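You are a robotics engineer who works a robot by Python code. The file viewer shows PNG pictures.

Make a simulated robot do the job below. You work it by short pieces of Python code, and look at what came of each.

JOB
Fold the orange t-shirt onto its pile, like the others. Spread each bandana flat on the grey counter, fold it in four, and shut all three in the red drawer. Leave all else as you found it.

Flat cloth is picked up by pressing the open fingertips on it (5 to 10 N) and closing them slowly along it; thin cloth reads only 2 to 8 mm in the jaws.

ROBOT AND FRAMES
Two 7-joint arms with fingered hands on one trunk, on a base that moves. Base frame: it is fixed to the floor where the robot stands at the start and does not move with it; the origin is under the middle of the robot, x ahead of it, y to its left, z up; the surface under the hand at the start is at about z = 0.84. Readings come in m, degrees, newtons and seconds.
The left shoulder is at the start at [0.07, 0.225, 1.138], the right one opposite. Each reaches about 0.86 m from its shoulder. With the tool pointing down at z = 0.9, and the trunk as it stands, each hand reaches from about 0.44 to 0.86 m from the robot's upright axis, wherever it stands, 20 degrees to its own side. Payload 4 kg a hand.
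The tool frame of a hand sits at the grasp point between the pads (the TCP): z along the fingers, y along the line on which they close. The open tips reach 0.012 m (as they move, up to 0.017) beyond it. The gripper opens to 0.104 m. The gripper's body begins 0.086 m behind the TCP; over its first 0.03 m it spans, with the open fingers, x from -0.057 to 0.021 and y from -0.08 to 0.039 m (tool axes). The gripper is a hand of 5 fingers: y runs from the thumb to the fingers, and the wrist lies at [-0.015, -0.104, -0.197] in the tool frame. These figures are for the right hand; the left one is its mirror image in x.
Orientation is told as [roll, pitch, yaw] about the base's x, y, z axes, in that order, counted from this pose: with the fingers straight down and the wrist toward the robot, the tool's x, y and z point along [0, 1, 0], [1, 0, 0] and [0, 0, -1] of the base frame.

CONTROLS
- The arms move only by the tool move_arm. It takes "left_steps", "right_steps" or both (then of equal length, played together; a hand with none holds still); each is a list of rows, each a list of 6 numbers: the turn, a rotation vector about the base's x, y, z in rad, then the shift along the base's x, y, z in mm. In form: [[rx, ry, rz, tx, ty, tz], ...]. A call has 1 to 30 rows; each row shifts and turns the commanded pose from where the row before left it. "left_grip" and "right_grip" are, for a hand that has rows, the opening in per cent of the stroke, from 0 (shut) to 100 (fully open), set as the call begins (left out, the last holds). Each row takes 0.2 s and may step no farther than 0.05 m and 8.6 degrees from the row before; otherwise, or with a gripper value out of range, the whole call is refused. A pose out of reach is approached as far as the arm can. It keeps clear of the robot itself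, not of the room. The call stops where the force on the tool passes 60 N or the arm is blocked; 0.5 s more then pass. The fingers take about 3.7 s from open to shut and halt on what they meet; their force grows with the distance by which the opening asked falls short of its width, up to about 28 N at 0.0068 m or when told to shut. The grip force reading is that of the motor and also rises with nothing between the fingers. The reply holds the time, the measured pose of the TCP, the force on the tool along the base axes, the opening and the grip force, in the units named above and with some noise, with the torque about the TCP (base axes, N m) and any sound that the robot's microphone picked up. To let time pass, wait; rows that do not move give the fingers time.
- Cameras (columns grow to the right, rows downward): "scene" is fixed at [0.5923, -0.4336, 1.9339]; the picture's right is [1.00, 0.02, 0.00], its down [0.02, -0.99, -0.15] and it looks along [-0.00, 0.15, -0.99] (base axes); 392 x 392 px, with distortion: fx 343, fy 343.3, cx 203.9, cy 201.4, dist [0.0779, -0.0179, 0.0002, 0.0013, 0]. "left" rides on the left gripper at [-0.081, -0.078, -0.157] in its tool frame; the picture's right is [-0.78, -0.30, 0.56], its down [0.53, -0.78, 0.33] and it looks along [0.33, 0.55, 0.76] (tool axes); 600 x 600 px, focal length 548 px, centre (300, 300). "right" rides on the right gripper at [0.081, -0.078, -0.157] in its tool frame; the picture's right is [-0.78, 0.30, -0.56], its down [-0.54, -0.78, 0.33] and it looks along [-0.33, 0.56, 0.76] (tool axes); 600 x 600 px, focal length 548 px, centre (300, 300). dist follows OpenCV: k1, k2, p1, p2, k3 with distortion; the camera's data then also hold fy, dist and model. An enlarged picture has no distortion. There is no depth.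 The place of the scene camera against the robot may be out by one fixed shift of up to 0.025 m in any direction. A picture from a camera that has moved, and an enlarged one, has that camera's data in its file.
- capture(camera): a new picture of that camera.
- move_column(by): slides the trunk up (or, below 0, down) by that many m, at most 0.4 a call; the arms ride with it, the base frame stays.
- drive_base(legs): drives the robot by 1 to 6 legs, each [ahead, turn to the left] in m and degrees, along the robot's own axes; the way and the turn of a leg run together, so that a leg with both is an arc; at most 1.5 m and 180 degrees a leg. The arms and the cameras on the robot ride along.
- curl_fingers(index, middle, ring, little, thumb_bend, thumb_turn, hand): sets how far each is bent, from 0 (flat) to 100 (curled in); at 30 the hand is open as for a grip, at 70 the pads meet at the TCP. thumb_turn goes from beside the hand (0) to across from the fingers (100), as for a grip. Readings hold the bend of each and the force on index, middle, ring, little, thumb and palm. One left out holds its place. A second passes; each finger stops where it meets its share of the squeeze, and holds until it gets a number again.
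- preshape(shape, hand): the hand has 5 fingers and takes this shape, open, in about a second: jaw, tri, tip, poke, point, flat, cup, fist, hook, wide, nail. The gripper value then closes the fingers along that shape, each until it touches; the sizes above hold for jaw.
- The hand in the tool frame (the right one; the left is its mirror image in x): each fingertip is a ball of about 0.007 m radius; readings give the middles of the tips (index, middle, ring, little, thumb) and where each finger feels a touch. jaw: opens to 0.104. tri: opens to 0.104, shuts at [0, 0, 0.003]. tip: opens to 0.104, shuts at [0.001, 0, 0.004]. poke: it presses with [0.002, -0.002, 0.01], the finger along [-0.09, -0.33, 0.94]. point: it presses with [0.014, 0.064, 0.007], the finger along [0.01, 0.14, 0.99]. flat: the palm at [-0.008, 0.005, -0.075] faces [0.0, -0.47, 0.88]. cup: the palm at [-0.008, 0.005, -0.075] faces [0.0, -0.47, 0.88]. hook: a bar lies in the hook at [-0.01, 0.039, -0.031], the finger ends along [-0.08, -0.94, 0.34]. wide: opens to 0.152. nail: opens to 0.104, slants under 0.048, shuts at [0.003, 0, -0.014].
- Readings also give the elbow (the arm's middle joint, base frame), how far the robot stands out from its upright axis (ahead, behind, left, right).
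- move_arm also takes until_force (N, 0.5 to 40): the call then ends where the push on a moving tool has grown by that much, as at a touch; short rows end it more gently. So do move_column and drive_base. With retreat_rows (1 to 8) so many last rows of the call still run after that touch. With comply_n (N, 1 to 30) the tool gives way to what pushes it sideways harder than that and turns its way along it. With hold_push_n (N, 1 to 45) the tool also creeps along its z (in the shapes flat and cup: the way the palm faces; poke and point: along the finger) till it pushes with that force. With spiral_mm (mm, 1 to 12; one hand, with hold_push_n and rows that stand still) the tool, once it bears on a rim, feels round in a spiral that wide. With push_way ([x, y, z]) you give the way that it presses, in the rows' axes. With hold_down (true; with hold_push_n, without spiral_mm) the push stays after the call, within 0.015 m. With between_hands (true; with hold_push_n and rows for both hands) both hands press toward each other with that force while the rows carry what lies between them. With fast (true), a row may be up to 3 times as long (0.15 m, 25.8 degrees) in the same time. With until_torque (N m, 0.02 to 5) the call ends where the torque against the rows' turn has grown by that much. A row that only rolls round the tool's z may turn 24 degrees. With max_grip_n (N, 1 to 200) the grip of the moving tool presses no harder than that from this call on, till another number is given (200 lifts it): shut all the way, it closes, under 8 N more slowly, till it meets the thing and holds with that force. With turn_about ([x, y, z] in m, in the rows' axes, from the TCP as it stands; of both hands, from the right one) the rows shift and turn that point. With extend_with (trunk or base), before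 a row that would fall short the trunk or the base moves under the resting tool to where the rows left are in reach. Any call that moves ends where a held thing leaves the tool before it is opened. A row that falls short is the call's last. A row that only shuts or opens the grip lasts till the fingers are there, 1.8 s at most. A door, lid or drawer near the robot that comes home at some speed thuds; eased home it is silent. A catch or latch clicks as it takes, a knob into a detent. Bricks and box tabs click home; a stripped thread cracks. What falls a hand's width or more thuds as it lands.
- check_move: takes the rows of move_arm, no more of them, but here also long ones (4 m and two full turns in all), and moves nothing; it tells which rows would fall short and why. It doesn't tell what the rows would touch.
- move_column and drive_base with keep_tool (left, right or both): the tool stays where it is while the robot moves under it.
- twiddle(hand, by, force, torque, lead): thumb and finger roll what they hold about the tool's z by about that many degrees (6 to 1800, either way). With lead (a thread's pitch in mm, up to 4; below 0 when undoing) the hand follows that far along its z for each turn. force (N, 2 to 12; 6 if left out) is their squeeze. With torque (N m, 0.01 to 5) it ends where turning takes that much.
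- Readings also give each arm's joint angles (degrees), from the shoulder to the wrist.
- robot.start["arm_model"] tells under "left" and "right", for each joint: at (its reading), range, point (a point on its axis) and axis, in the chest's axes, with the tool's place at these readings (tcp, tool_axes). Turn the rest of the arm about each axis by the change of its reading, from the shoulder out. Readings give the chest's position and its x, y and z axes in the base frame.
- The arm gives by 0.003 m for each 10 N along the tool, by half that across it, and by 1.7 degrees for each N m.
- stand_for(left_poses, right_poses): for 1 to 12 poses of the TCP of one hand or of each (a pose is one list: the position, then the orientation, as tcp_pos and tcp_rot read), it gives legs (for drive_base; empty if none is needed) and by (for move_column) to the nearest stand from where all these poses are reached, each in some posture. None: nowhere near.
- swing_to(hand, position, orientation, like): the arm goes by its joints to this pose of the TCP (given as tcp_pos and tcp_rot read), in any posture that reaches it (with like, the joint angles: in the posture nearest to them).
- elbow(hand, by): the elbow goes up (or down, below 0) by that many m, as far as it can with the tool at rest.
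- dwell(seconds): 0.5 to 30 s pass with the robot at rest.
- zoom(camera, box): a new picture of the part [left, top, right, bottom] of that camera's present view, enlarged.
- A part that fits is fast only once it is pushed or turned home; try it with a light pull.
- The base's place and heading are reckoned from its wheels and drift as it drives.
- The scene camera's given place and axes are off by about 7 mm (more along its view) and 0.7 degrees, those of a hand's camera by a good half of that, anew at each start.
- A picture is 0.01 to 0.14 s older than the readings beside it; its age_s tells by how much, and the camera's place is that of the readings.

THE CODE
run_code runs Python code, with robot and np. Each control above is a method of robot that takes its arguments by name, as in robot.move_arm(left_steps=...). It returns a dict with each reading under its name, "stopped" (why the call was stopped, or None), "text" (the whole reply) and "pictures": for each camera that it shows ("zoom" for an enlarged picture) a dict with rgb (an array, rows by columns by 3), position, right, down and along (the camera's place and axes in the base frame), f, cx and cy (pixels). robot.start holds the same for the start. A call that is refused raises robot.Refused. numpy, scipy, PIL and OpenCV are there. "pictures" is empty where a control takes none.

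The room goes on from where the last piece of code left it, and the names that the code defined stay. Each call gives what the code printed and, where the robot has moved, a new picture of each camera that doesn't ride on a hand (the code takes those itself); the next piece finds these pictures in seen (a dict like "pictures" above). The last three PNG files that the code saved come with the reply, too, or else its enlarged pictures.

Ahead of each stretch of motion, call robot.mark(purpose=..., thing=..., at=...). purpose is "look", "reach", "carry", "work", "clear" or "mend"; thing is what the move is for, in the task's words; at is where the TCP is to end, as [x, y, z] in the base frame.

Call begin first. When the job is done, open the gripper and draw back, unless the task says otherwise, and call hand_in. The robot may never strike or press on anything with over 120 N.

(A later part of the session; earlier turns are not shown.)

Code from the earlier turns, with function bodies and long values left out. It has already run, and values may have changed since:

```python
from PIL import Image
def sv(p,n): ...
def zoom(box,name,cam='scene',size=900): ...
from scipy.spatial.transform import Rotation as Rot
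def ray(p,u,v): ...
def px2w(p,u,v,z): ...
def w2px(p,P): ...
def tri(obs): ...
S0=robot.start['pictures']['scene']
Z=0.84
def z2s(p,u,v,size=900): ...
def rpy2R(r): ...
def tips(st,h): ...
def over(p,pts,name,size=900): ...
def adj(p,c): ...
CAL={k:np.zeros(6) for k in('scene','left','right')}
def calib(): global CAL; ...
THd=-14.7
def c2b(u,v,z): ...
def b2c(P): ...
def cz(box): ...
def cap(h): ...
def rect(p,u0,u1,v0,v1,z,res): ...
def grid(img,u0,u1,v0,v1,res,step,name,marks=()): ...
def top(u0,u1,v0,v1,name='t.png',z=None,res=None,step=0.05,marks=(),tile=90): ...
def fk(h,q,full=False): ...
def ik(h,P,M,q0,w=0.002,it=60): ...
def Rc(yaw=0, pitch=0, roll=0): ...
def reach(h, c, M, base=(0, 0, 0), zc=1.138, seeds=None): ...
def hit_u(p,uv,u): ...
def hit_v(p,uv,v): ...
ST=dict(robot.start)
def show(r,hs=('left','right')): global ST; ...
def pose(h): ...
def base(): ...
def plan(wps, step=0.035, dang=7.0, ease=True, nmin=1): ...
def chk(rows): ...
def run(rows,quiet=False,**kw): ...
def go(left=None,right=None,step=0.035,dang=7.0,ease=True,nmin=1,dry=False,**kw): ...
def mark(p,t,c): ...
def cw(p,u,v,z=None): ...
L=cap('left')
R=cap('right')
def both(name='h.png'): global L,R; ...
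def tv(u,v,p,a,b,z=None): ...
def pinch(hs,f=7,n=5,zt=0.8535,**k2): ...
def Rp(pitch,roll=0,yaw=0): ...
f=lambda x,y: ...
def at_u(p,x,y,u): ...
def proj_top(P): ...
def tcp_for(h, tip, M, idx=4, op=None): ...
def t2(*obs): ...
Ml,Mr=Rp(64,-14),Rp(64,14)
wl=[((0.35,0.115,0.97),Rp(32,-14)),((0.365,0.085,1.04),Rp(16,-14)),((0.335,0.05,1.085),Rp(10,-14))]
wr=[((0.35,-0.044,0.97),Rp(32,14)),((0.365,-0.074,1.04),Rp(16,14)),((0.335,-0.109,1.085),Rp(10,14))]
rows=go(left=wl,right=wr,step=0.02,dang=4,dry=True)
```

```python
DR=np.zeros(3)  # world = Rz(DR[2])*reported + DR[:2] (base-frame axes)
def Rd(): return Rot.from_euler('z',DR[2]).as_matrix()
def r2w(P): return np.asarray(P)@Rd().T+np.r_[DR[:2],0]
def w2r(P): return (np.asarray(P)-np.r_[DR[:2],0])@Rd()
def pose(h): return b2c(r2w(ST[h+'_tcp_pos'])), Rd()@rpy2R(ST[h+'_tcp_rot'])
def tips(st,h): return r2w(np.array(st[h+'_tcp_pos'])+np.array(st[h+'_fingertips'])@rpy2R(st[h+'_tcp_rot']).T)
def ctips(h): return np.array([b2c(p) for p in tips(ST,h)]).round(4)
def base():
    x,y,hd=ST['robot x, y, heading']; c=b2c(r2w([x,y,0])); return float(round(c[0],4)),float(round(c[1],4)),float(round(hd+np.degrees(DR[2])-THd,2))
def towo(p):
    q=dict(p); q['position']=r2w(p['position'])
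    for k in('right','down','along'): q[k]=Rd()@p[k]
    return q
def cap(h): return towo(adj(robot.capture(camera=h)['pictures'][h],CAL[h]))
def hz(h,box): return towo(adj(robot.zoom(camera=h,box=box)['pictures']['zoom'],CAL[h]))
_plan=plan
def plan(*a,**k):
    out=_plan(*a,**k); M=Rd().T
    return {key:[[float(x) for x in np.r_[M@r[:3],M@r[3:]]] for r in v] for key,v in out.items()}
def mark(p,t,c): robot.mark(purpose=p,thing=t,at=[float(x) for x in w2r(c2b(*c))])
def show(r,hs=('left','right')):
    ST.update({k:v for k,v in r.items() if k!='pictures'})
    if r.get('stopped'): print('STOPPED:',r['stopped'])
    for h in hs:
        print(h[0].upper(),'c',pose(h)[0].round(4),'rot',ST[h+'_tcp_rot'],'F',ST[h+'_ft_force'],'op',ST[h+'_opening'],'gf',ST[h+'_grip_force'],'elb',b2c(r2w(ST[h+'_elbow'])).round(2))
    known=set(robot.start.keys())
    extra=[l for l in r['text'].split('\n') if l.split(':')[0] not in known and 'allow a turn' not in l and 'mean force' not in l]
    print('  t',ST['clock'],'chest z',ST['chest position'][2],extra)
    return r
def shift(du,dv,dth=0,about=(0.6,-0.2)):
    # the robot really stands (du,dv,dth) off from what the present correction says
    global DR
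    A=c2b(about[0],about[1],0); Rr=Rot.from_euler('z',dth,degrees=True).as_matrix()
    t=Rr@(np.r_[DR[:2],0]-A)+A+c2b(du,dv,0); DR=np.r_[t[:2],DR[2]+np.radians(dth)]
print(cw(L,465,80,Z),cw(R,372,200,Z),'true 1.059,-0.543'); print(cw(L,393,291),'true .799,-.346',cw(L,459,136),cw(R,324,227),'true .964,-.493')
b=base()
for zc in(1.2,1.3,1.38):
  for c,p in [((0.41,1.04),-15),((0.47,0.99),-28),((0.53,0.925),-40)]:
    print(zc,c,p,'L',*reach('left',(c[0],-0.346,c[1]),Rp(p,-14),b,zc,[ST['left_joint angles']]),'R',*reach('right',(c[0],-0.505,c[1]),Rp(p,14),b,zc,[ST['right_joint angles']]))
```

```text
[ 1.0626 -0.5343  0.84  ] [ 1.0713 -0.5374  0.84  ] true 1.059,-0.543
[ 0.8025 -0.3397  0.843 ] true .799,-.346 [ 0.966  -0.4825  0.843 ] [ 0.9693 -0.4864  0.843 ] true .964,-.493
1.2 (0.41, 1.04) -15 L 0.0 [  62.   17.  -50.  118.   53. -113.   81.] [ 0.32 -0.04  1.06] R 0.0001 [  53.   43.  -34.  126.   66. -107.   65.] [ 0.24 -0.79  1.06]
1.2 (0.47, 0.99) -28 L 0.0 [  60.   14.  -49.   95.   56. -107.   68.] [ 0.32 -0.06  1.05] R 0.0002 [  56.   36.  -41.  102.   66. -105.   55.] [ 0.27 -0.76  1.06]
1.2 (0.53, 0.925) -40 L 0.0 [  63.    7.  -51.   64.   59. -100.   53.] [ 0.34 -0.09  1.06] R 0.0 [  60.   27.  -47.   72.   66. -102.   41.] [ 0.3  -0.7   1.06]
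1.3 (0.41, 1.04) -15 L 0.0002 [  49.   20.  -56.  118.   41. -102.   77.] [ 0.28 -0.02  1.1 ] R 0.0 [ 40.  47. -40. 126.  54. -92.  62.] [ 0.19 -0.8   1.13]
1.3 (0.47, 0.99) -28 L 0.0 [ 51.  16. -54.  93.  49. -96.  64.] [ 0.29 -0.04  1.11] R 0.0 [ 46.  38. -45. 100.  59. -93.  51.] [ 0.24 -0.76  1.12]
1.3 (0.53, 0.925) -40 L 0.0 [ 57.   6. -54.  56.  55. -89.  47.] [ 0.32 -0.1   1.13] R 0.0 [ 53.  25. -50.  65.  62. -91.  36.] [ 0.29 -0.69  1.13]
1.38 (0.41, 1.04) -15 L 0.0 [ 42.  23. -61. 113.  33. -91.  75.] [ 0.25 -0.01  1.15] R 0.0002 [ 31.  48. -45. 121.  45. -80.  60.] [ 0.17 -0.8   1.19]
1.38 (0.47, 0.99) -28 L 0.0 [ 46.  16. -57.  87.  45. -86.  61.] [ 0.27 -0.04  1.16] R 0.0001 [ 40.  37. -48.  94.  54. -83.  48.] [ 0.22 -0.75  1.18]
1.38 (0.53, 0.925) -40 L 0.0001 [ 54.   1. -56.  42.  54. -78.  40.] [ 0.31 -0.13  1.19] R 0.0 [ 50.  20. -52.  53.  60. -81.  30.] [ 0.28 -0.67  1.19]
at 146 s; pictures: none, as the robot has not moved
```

```python
shift(-0.005,-0.004,-0.4,(0.6,-0.4))
show(robot.move_column(by=0.12,keep_tool='both'))
wl=[((0.405,-0.347,1.062),Rp(-14,-14))]; wr=[((0.405,-0.506,1.062),Rp(-14,14))]
rows=go(left=wl,right=wr,step=0.018,dang=3,dry=True); run(rows)
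both(); _=top(0.25,0.65,-0.7,-0.15)
```

```text
L c [ 0.5567 -0.2965  1.0842] rot [-14.0, -10.2, -14.6] F [1.5, 0.2, -2.1] op 0.0 gf 28.1 elb [0.3  0.01 1.11]
R c [ 0.5541 -0.4559  1.0838] rot [14.0, -9.9, -15.2] F [0.1, -1.0, -3.2] op 0.001 gf 13.4 elb [ 0.27 -0.74  1.11]
  t 148.0 chest z 1.2561 []
11 rows every row is in reach
left fingertips at the last pose, as now bent (base frame): [[0.31, -0.445, 1.059], [0.311, -0.425, 1.055], [0.31, -0.409, 1.06], [0.321, -0.393, 1.064], [0.297, -0.435, 1.063]]
right fingertips at the last pose, as now bent (base frame): [[0.278, -0.587, 1.057], [0.273, -0.601, 1.055], [0.263, -0.616, 1.057], [0.262, -0.635, 1.063], [0.26, -0.588, 1.063]]
L c [ 0.4043 -0.3467  1.0636] rot [-14.0, 14.0, -14.3] F [2.7, 0.5, 0.2] op 0.0 gf 28.3 elb [ 0.32 -0.01  1.14]
R c [ 0.4058 -0.5059  1.063 ] rot [14.0, 13.7, -14.2] F [3.1, -1.2, 0.7] op 0.001 gf 13.1 elb [ 0.22 -0.8   1.11]
  t 150.8 chest z 1.257 []
top: u=0.650-row*0.00055, v=-0.150-col*0.00055
at 153 s; pictures: scene, h.png, t.png
```

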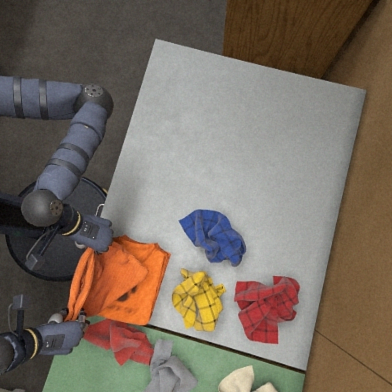

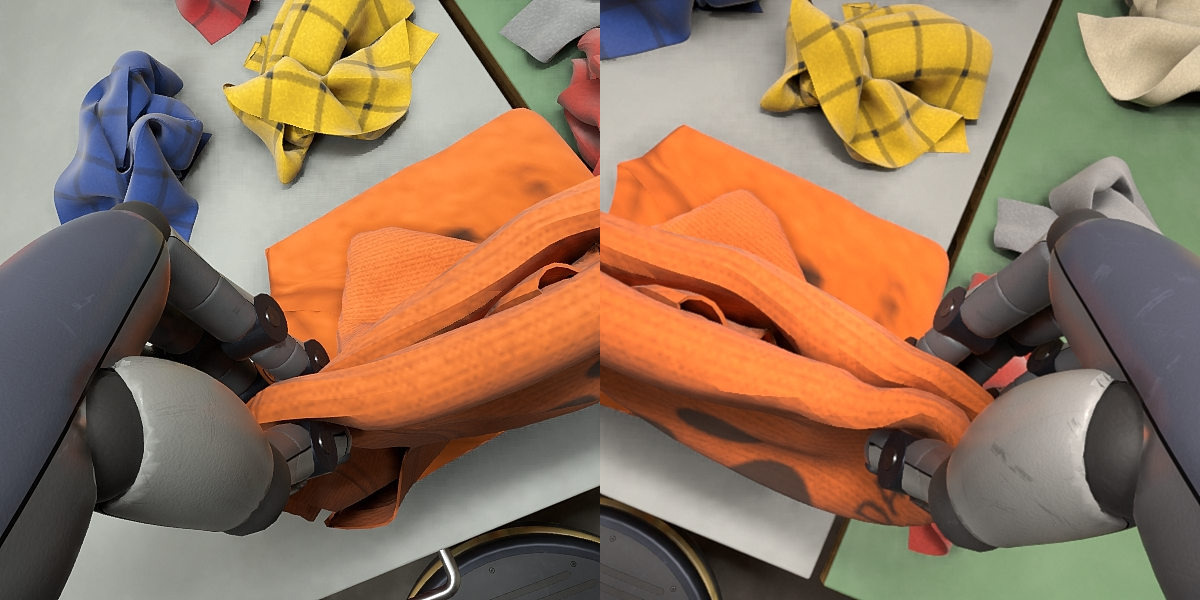

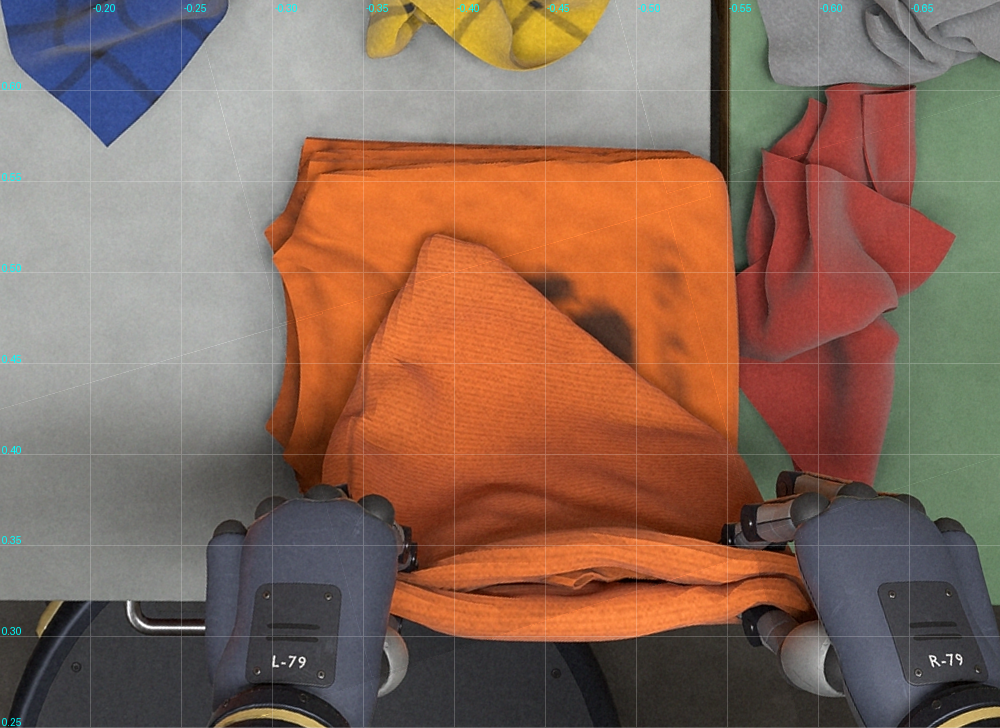

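```python
f=lambda x,y:(0.65-y*0.00055,-0.15-x*0.00055)
print(tv(*f(432,235),L,357,236),tv(*f(440,235),R,140,191),tv(*f(487,246),R,178,215))
print('pile far-left corner',tv(*f(310,176),L,268,249),tv(*f(310,176),R,84,126))
sv(hz('left',[250,350,550,600]),'a.png'); sv(hz('right',[50,330,400,600]),'b.png')
```

```text
(array([ 0.5285, -0.385 ,  0.8915]), 0.0024) (array([ 0.5276, -0.3852,  0.8933]), 0.0017) (array([ 0.5231, -0.4123,  0.8932]), 0.0011)
pile far-left corner (array([ 0.5582, -0.3211,  0.8777]), 0.002) (array([ 0.5587, -0.3214,  0.8752]), 0.0026)
at 154 s; pictures: a.png, b.png
```

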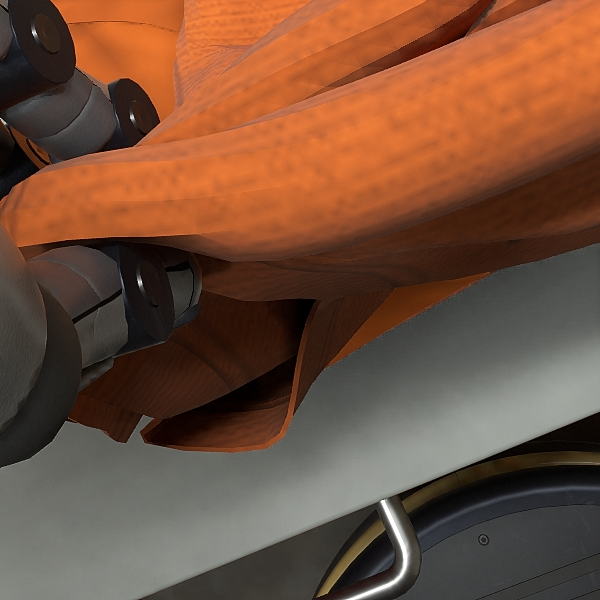

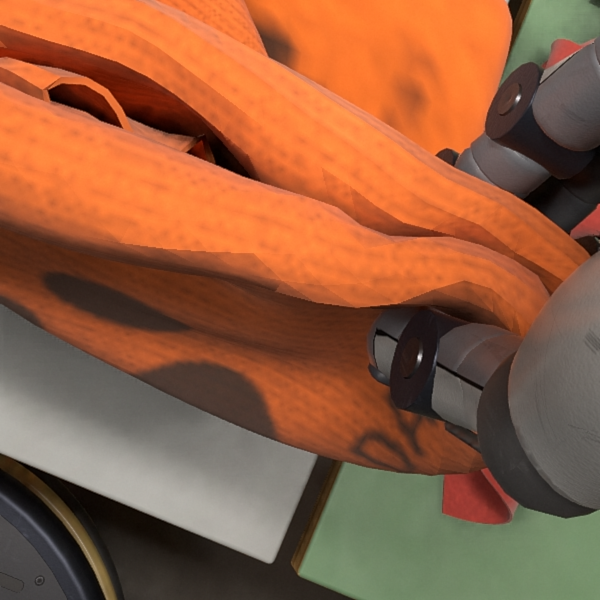

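```python
sv(hz('left',[300,190,520,410]),'a.png'); sv(hz('right',[20,140,260,380]),'b.png')
_=top(0.33,0.56,-0.55,-0.3,'t.png',step=0.02,res=0.0003,tile=60)
```

```text
top: u=0.560-row*0.00030, v=-0.300-col*0.00030
at 154 s; pictures: a.png, b.png, t.png
```

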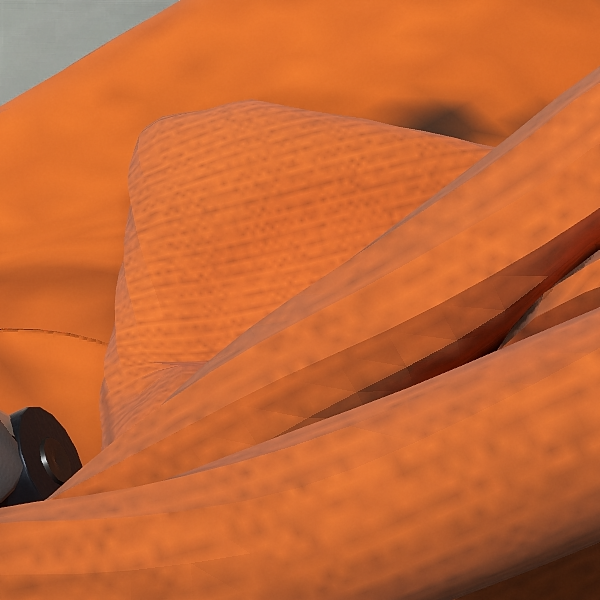

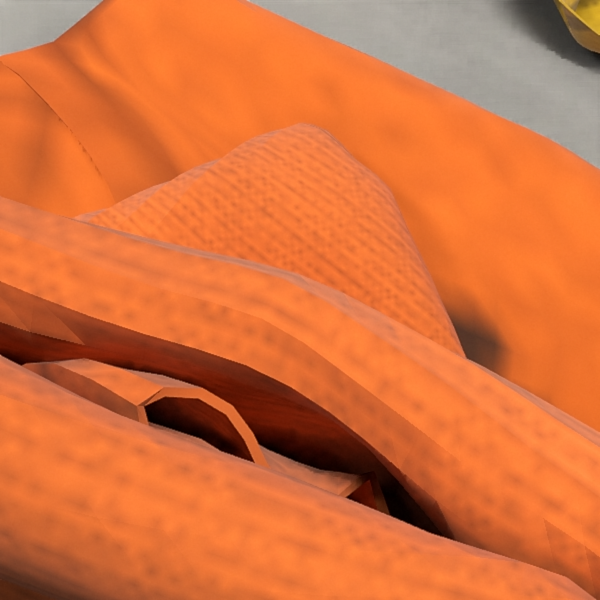

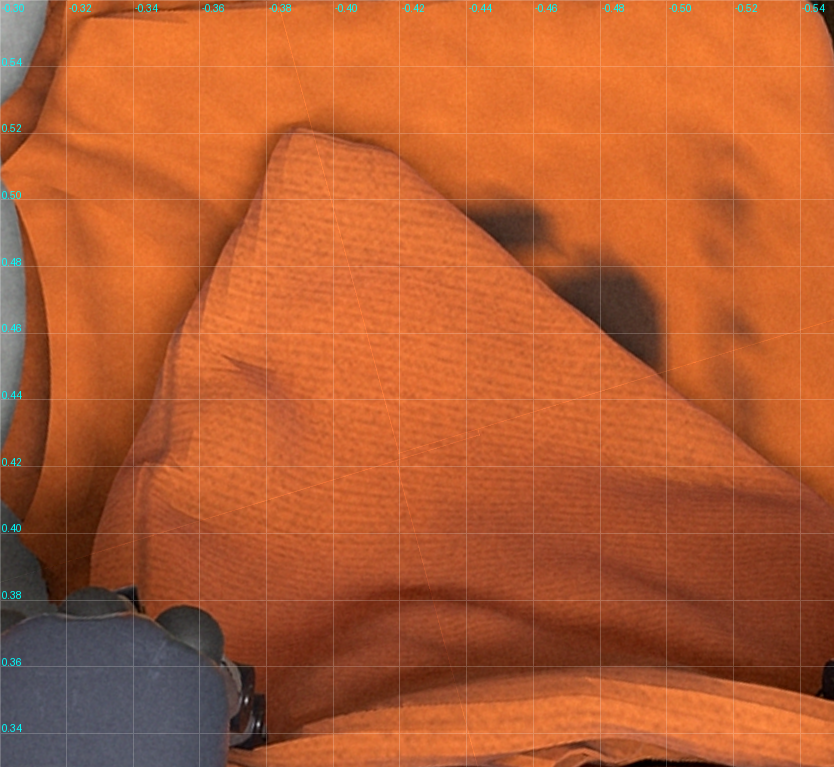

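```python
show(robot.drive_base(legs=[[-0.045,0]])); print(base())
wl=[((0.33,-0.347,1.06),Rp(-4,-14))]; wr=[((0.33,-0.506,1.06),Rp(-4,14))]
rows=go(left=wl,right=wr,step=0.01,dang=3,ease=False,dry=True); run(rows)
both(); _=top(0.2,0.6,-0.7,-0.15)
```

```text
L c [ 0.3598 -0.3456  1.0631] rot [-14.0, 14.1, -14.3] F [0.9, -0.1, 1.2] op 0.0 gf 27.9 elb [ 0.27 -0.    1.14]
R c [ 0.3616 -0.505   1.0622] rot [14.0, 14.1, -14.2] F [1.4, 0.4, -0.1] op 0.001 gf 12.8 elb [ 0.17 -0.8   1.11]
  t 155.0 chest z 1.257 []
(-0.0853, -0.3431, -0.5)
4 rows every row is in reach
left fingertips at the last pose, as now bent (base frame): [[0.239, -0.428, 1.057], [0.239, -0.408, 1.052], [0.238, -0.391, 1.056], [0.247, -0.375, 1.062], [0.225, -0.417, 1.058]]
right fingertips at the last pose, as now bent (base frame): [[0.205, -0.568, 1.056], [0.2, -0.583, 1.053], [0.19, -0.598, 1.055], [0.188, -0.616, 1.062], [0.186, -0.569, 1.058]]
L c [ 0.3286 -0.3469  1.0603] rot [-14.1, 3.9, -14.3] F [1.8, 0.3, -1.0] op 0.0 gf 27.8 elb [0.27 0.   1.14]
R c [ 0.3292 -0.5059  1.0605] rot [13.9, 3.9, -14.3] F [-0.4, 0.1, -1.2] op 0.001 gf 13.4 elb [ 0.14 -0.82  1.11]
  t 156.4 chest z 1.2569 []
top: u=0.600-row*0.00055, v=-0.150-col*0.00055
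at 159 s; pictures: scene, h.png, t.png
```

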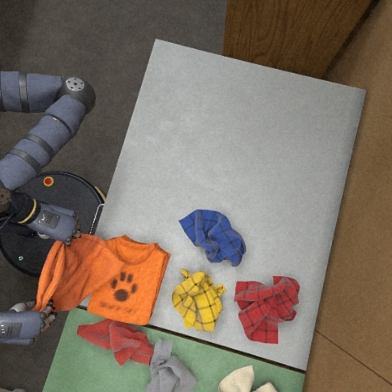

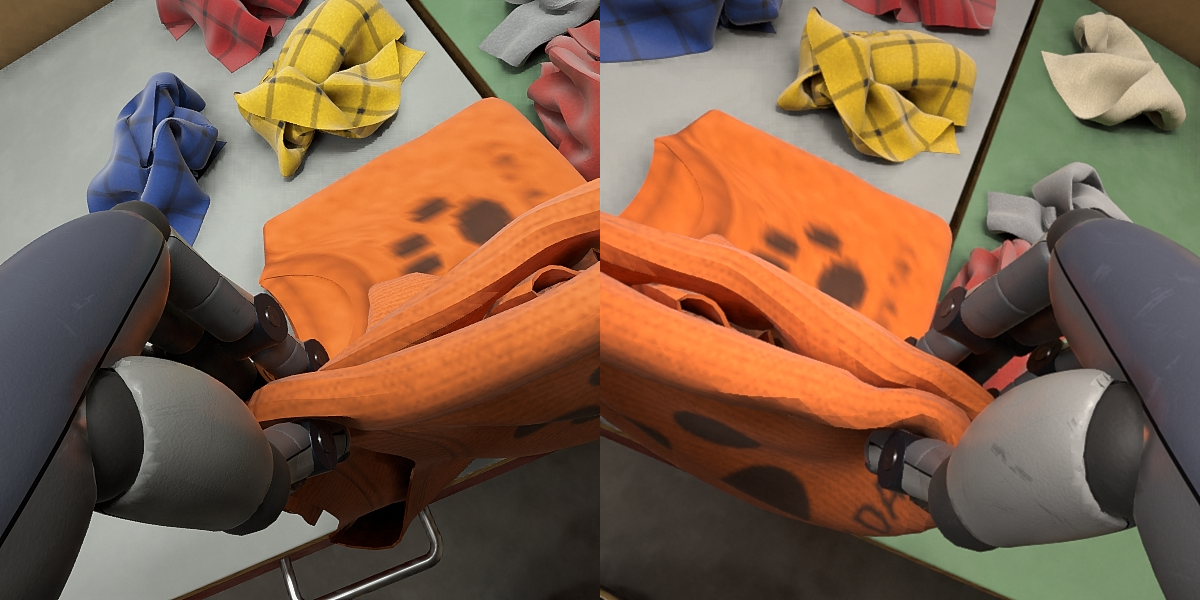

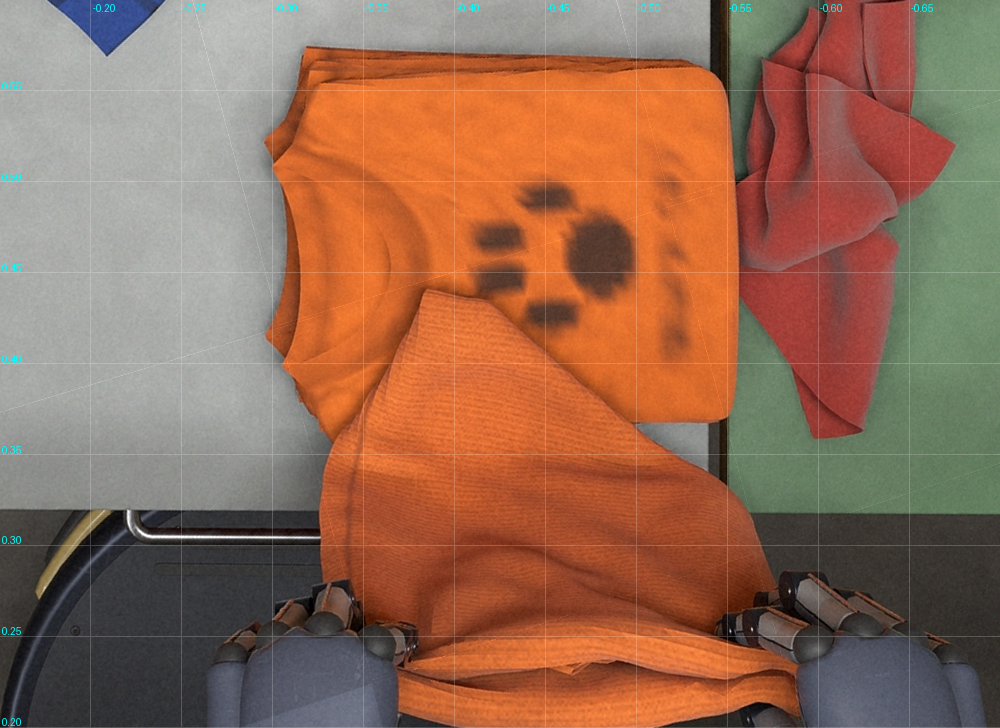

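```python
def both_wp(pts,vl=-0.347,vr=-0.506,roll=14):
    return dict(left=[((u,vl,z),Rp(p,-roll)) for u,z,p in pts],right=[((u,vr,z),Rp(p,roll)) for u,z,p in pts])
rows=go(**both_wp([(0.35,1.035,-10),(0.40,1.022,-20),(0.455,1.0,-28)]),step=0.012,dang=3,dry=True); run(rows)
both(); _=top(0.2,0.6,-0.7,-0.15)
```

```text
15 rows every row is in reach
left fingertips at the last pose, as now bent (base frame): [[0.359, -0.459, 0.995], [0.358, -0.438, 0.992], [0.359, -0.422, 0.998], [0.37, -0.407, 1.001], [0.347, -0.449, 1.003]]
right fingertips at the last pose, as now bent (base frame): [[0.324, -0.599, 0.993], [0.318, -0.614, 0.991], [0.31, -0.629, 0.995], [0.31, -0.648, 1.0], [0.308, -0.6, 1.002]]
L c [ 0.4558 -0.3473  0.9998] rot [-13.9, 27.8, -14.3] F [1.8, 0.0, 1.1] op 0.0 gf 27.8 elb [ 0.28 -0.03  1.14]
R c [ 0.4547 -0.5062  0.9999] rot [14.0, 27.7, -14.1] F [1.8, -0.9, -1.0] op 0.001 gf 12.6 elb [ 0.22 -0.74  1.1 ]
  t 165.0 chest z 1.2567 []
top: u=0.600-row*0.00055, v=-0.150-col*0.00055
at 166 s; pictures: scene, h.png, t.png
```

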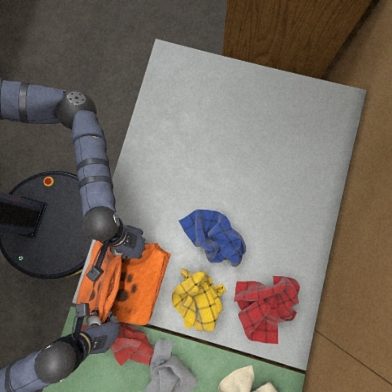

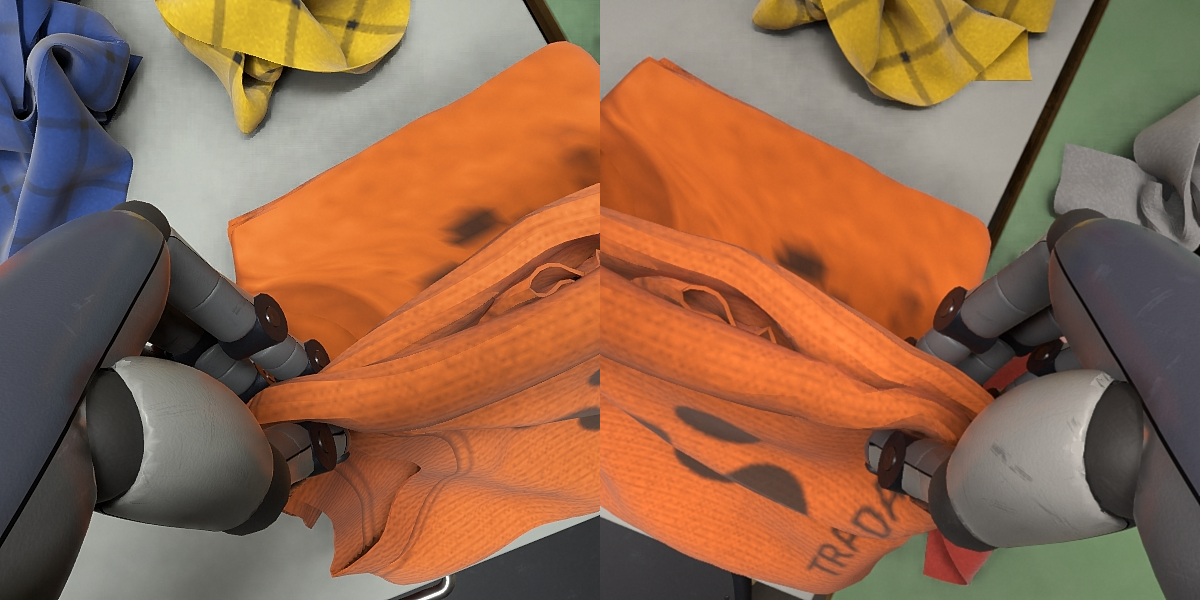

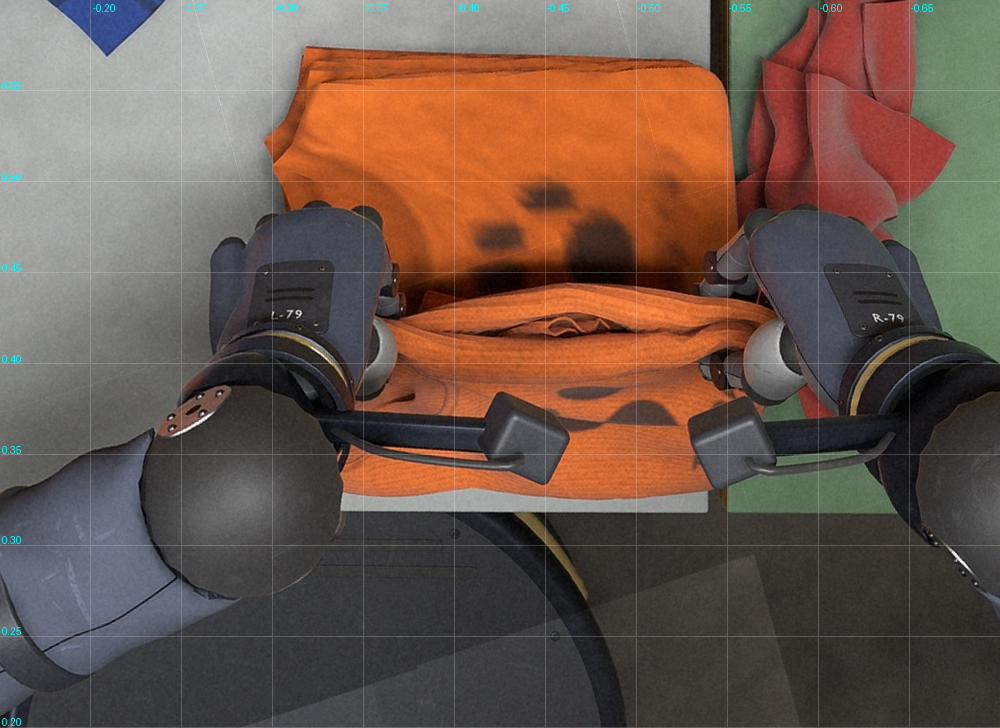

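```python
rows=go(**both_wp([(0.50,0.968,-34),(0.533,0.935,-37)]),step=0.012,dang=3,dry=True); run(rows)
both(); _=top(0.25,0.65,-0.7,-0.15,z=0.9)
```

```text
11 rows every row is in reach
left fingertips at the last pose, as now bent (base frame): [[0.433, -0.478, 0.929], [0.432, -0.457, 0.928], [0.433, -0.441, 0.934], [0.445, -0.426, 0.936], [0.423, -0.468, 0.939]]
right fingertips at the last pose, as now bent (base frame): [[0.399, -0.618, 0.928], [0.393, -0.632, 0.926], [0.384, -0.648, 0.93], [0.385, -0.667, 0.934], [0.384, -0.62, 0.939]]
L c [ 0.5327 -0.3472  0.9357] rot [-14.1, 36.8, -14.4] F [0.3, 0.4, 1.1] op 0.0 gf 28.2 elb [ 0.3  -0.12  1.15]
R c [ 0.5329 -0.5061  0.9355] rot [14.0, 37.0, -14.5] F [1.8, -1.1, -0.1] op 0.001 gf 13.2 elb [ 0.27 -0.67  1.12]
  t 168.9 chest z 1.2567 []
top: u=0.650-row*0.00055, v=-0.150-col*0.00055
at 169 s; pictures: scene, h.png, t.png
```

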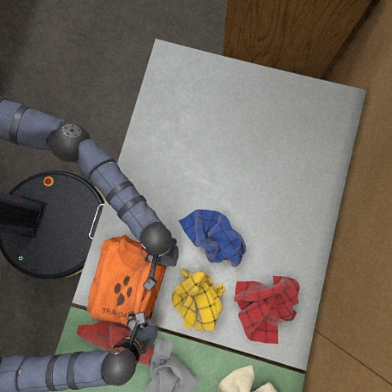

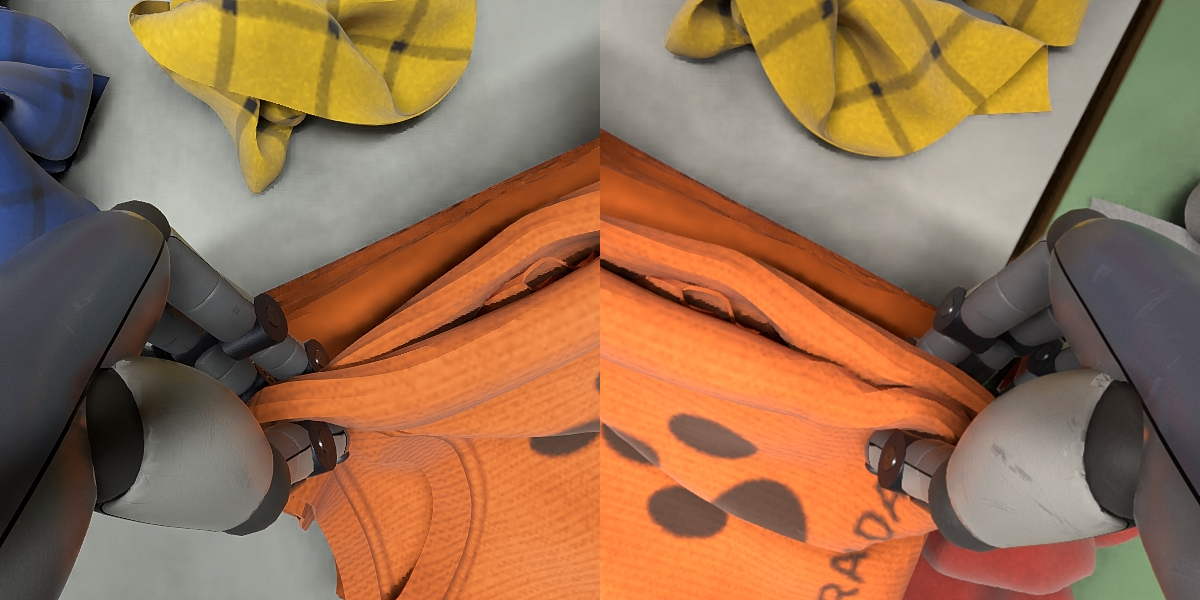

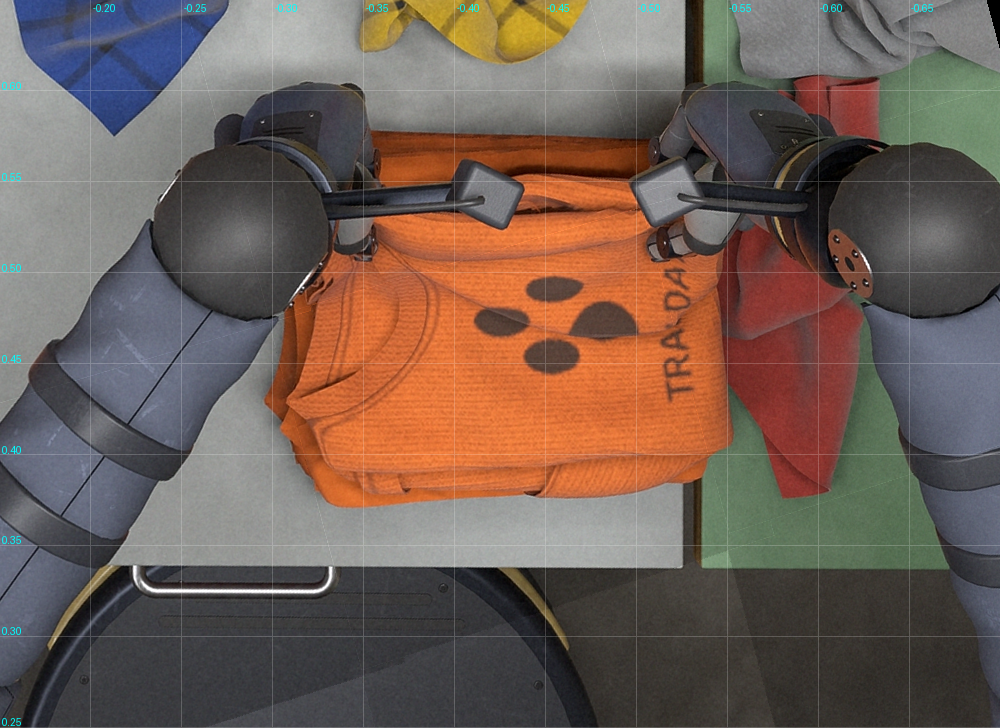

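```python
go(**both_wp([(0.537,0.918,-38)],vl=-0.343,vr=-0.502),step=0.007,ease=False)
mark('clear','orange t-shirt',(0.58,-0.343,0.93))
go(**both_wp([(0.553,0.916,-34)],vl=-0.343,vr=-0.502),ease=False,nmin=6,left_grip=28,right_grip=28)
both('a.png')
go(**both_wp([(0.58,0.917,-20),(0.60,0.935,-10)],vl=-0.343,vr=-0.502),step=0.01,dang=4)
both(); _=top(0.25,0.65,-0.7,-0.15,z=0.9)
```

```text
L c [ 0.5371 -0.3432  0.9173] rot [-14.1, 38.1, -14.3] F [0.6, -0.6, 0.8] op 0.0 gf 28.2 elb [ 0.3  -0.13  1.15]
R c [ 0.5376 -0.5022  0.9181] rot [14.3, 38.1, -14.2] F [1.9, 1.1, 0.7] op 0.001 gf 12.3 elb [ 0.27 -0.65  1.12]
  t 170.0 chest z 1.2567 []
L c [ 0.5533 -0.3427  0.9164] rot [-14.0, 34.4, -14.3] F [0.1, -0.1, 0.9] op 0.0293 gf 0.0 elb [ 0.3  -0.13  1.15]
R c [ 0.5526 -0.5017  0.9153] rot [13.6, 34.4, -14.7] F [4.8, -1.6, 0.0] op 0.0302 gf 0.0 elb [ 0.27 -0.65  1.12]
  t 171.7 chest z 1.2567 []
L c [ 0.5997 -0.3431  0.9352] rot [-14.0, 10.0, -14.4] F [1.4, 1.2, 0.0] op 0.0293 gf 0.0 elb [ 0.29 -0.08  1.14]
R c [ 0.5998 -0.5018  0.9356] rot [14.1, 9.7, -14.0] F [0.8, -1.3, -0.1] op 0.0302 gf 0.0 elb [ 0.25 -0.69  1.1 ]
  t 173.8 chest z 1.257 []
top: u=0.650-row*0.00055, v=-0.150-col*0.00055
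at 174 s; pictures: scene, a.png, h.png, t.png
```

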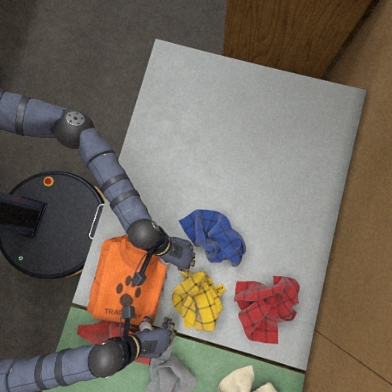

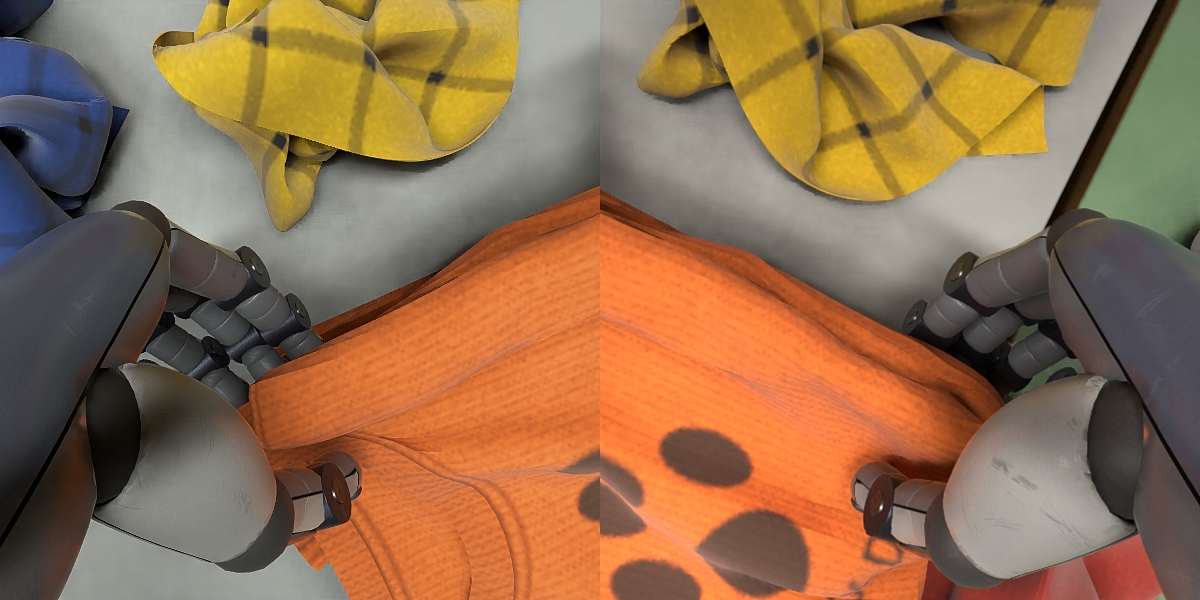

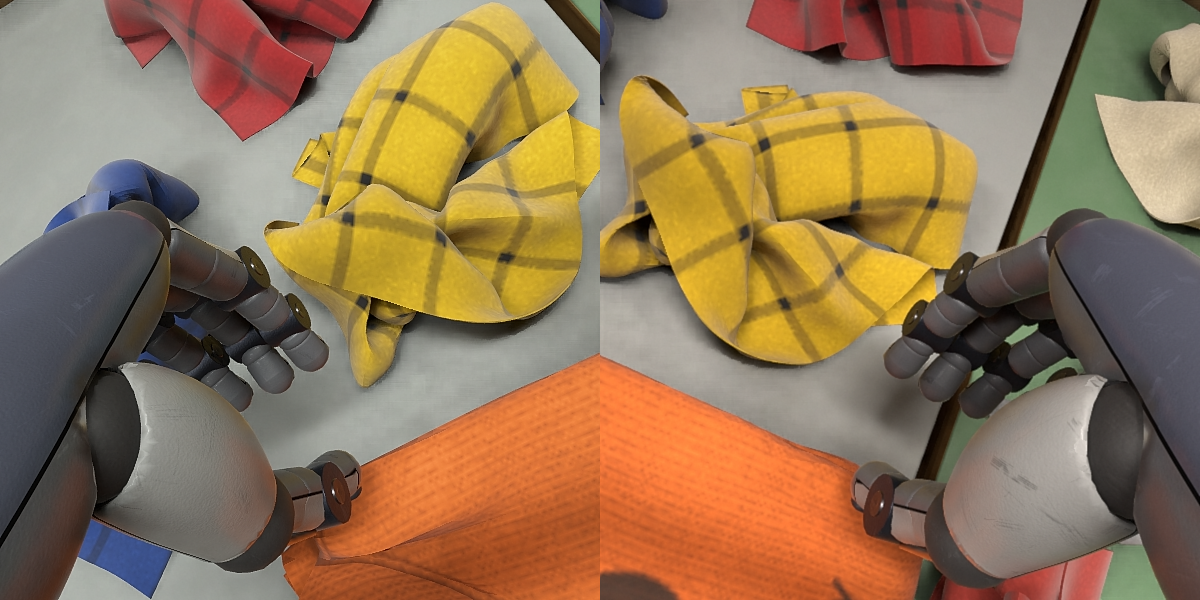

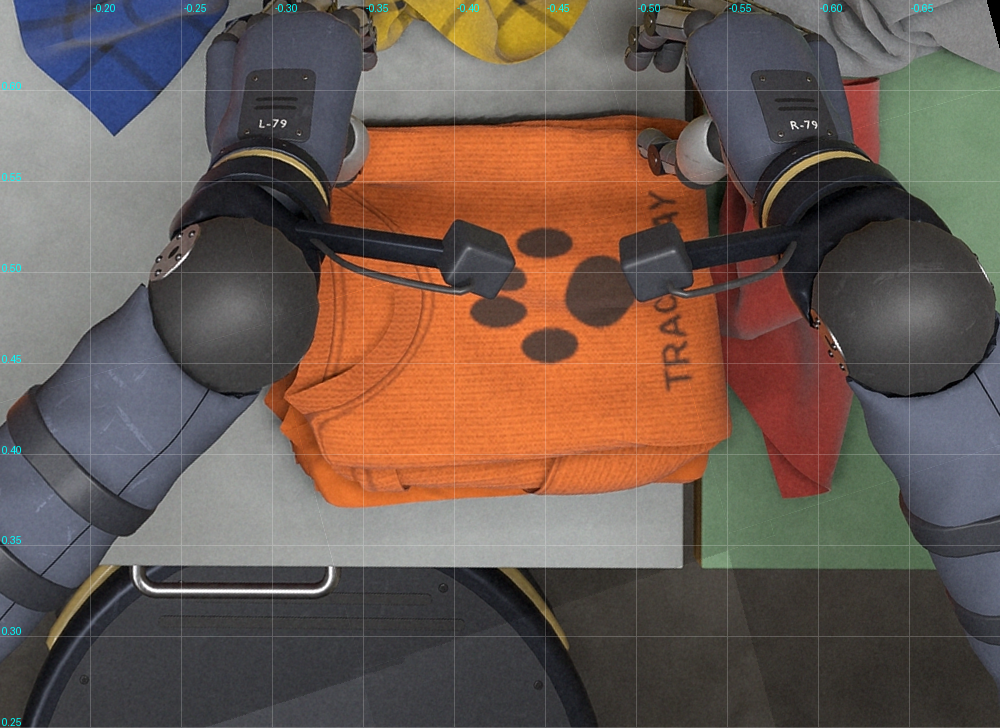

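```python
go(left=[((0.59,-0.27,0.985),Rp(0,-8)),((0.50,-0.10,1.01),Rc(-10))],right=[((0.58,-0.52,0.975),Rp(0,8)),((0.47,-0.62,1.01),Rc(25))],step=0.035)
_=top(0.3,0.65,-0.62,-0.22,z=0.9,step=0.02,res=0.0004,tile=60); both()
```

```text
L c [ 0.4993 -0.0995  1.0098] rot [0.1, -0.5, -24.2] F [1.3, 0.6, -0.3] op 0.0293 gf 0.0 elb [0.17 0.14 1.18]
R c [ 0.4695 -0.6204  1.0108] rot [-0.1, 0.1, 10.8] F [0.3, -0.9, 1.1] op 0.0302 gf 0.1 elb [ 0.13 -0.84  1.14]
  t 176.4 chest z 1.2577 []
top: u=0.650-row*0.00040, v=-0.220-col*0.00040
at 176 s; pictures: scene, t.png, h.png
```

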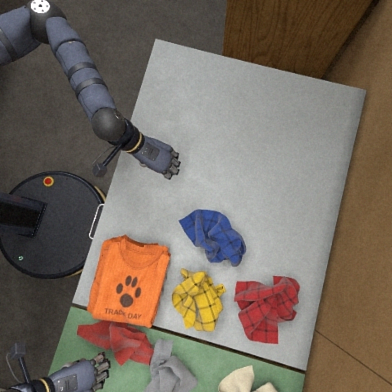

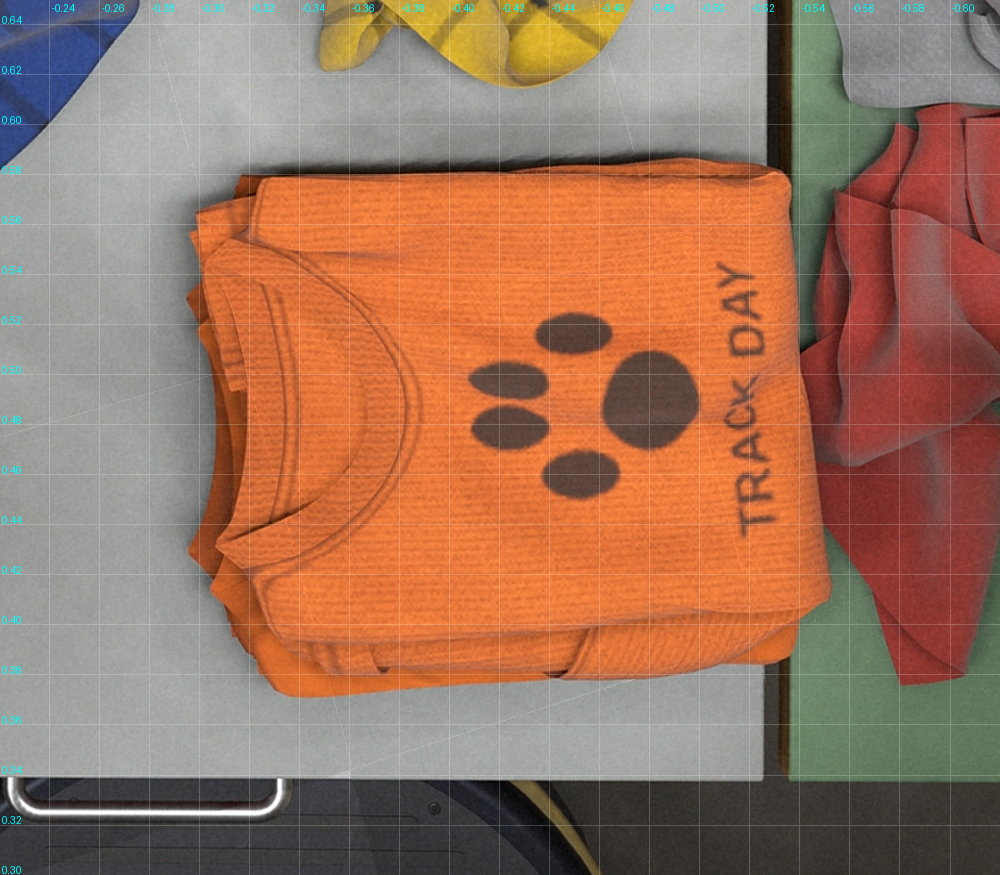

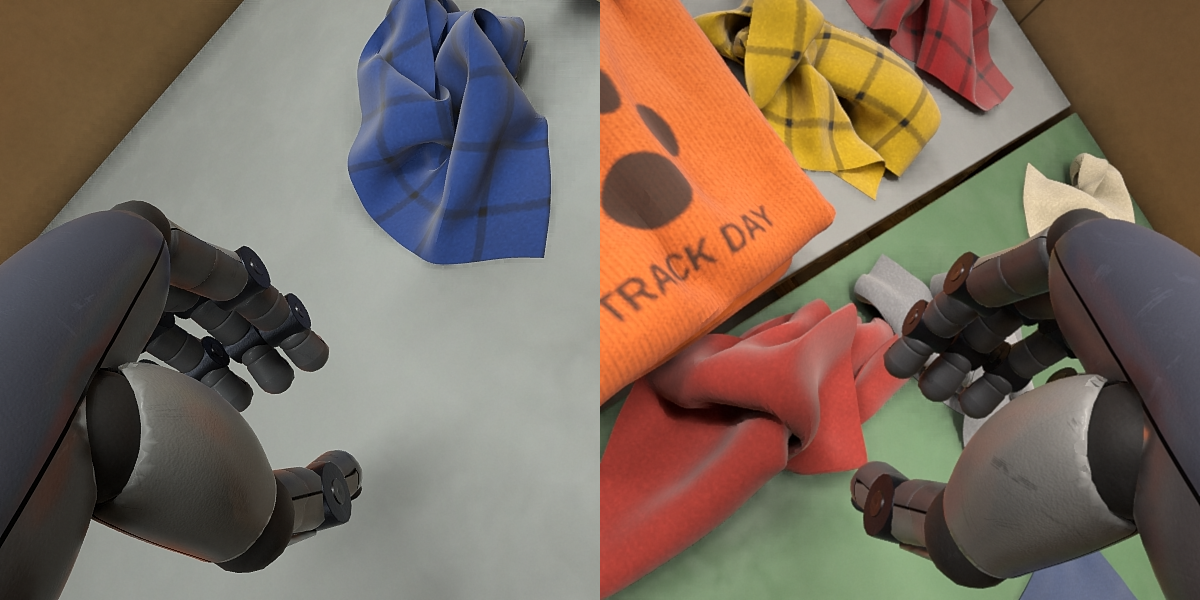

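```python
S1=robot.capture(camera='scene')['pictures']['scene']
def rv(p,u0,u1,v0,v1,name,z=0.85,res=0.0007,step=0.05):
    img,m=rect(p,u0,u1,v0,v1,z,res); img[~m]=0; grid(img,u0,u1,v0,v1,res,step,name); return img
rv(adj(S0,CAL['scene']),0.28,0.85,-0.95,-0.45,'a.png'); rv(adj(S1,CAL['scene']),0.28,0.85,-0.95,-0.45,'b.png')
Image.fromarray(np.hstack([np.array(Image.open('a.png')),np.array(Image.open('b.png'))])).save('c.png')
import os; os.remove('a.png'); os.remove('b.png')
_=top(0.28,0.85,-0.95,-0.45,'t.png',z=0.85,res=0.0007)
```

```text
top: u=0.850-row*0.00070, v=-0.450-col*0.00070
at 176 s; pictures: c.png, t.png
```

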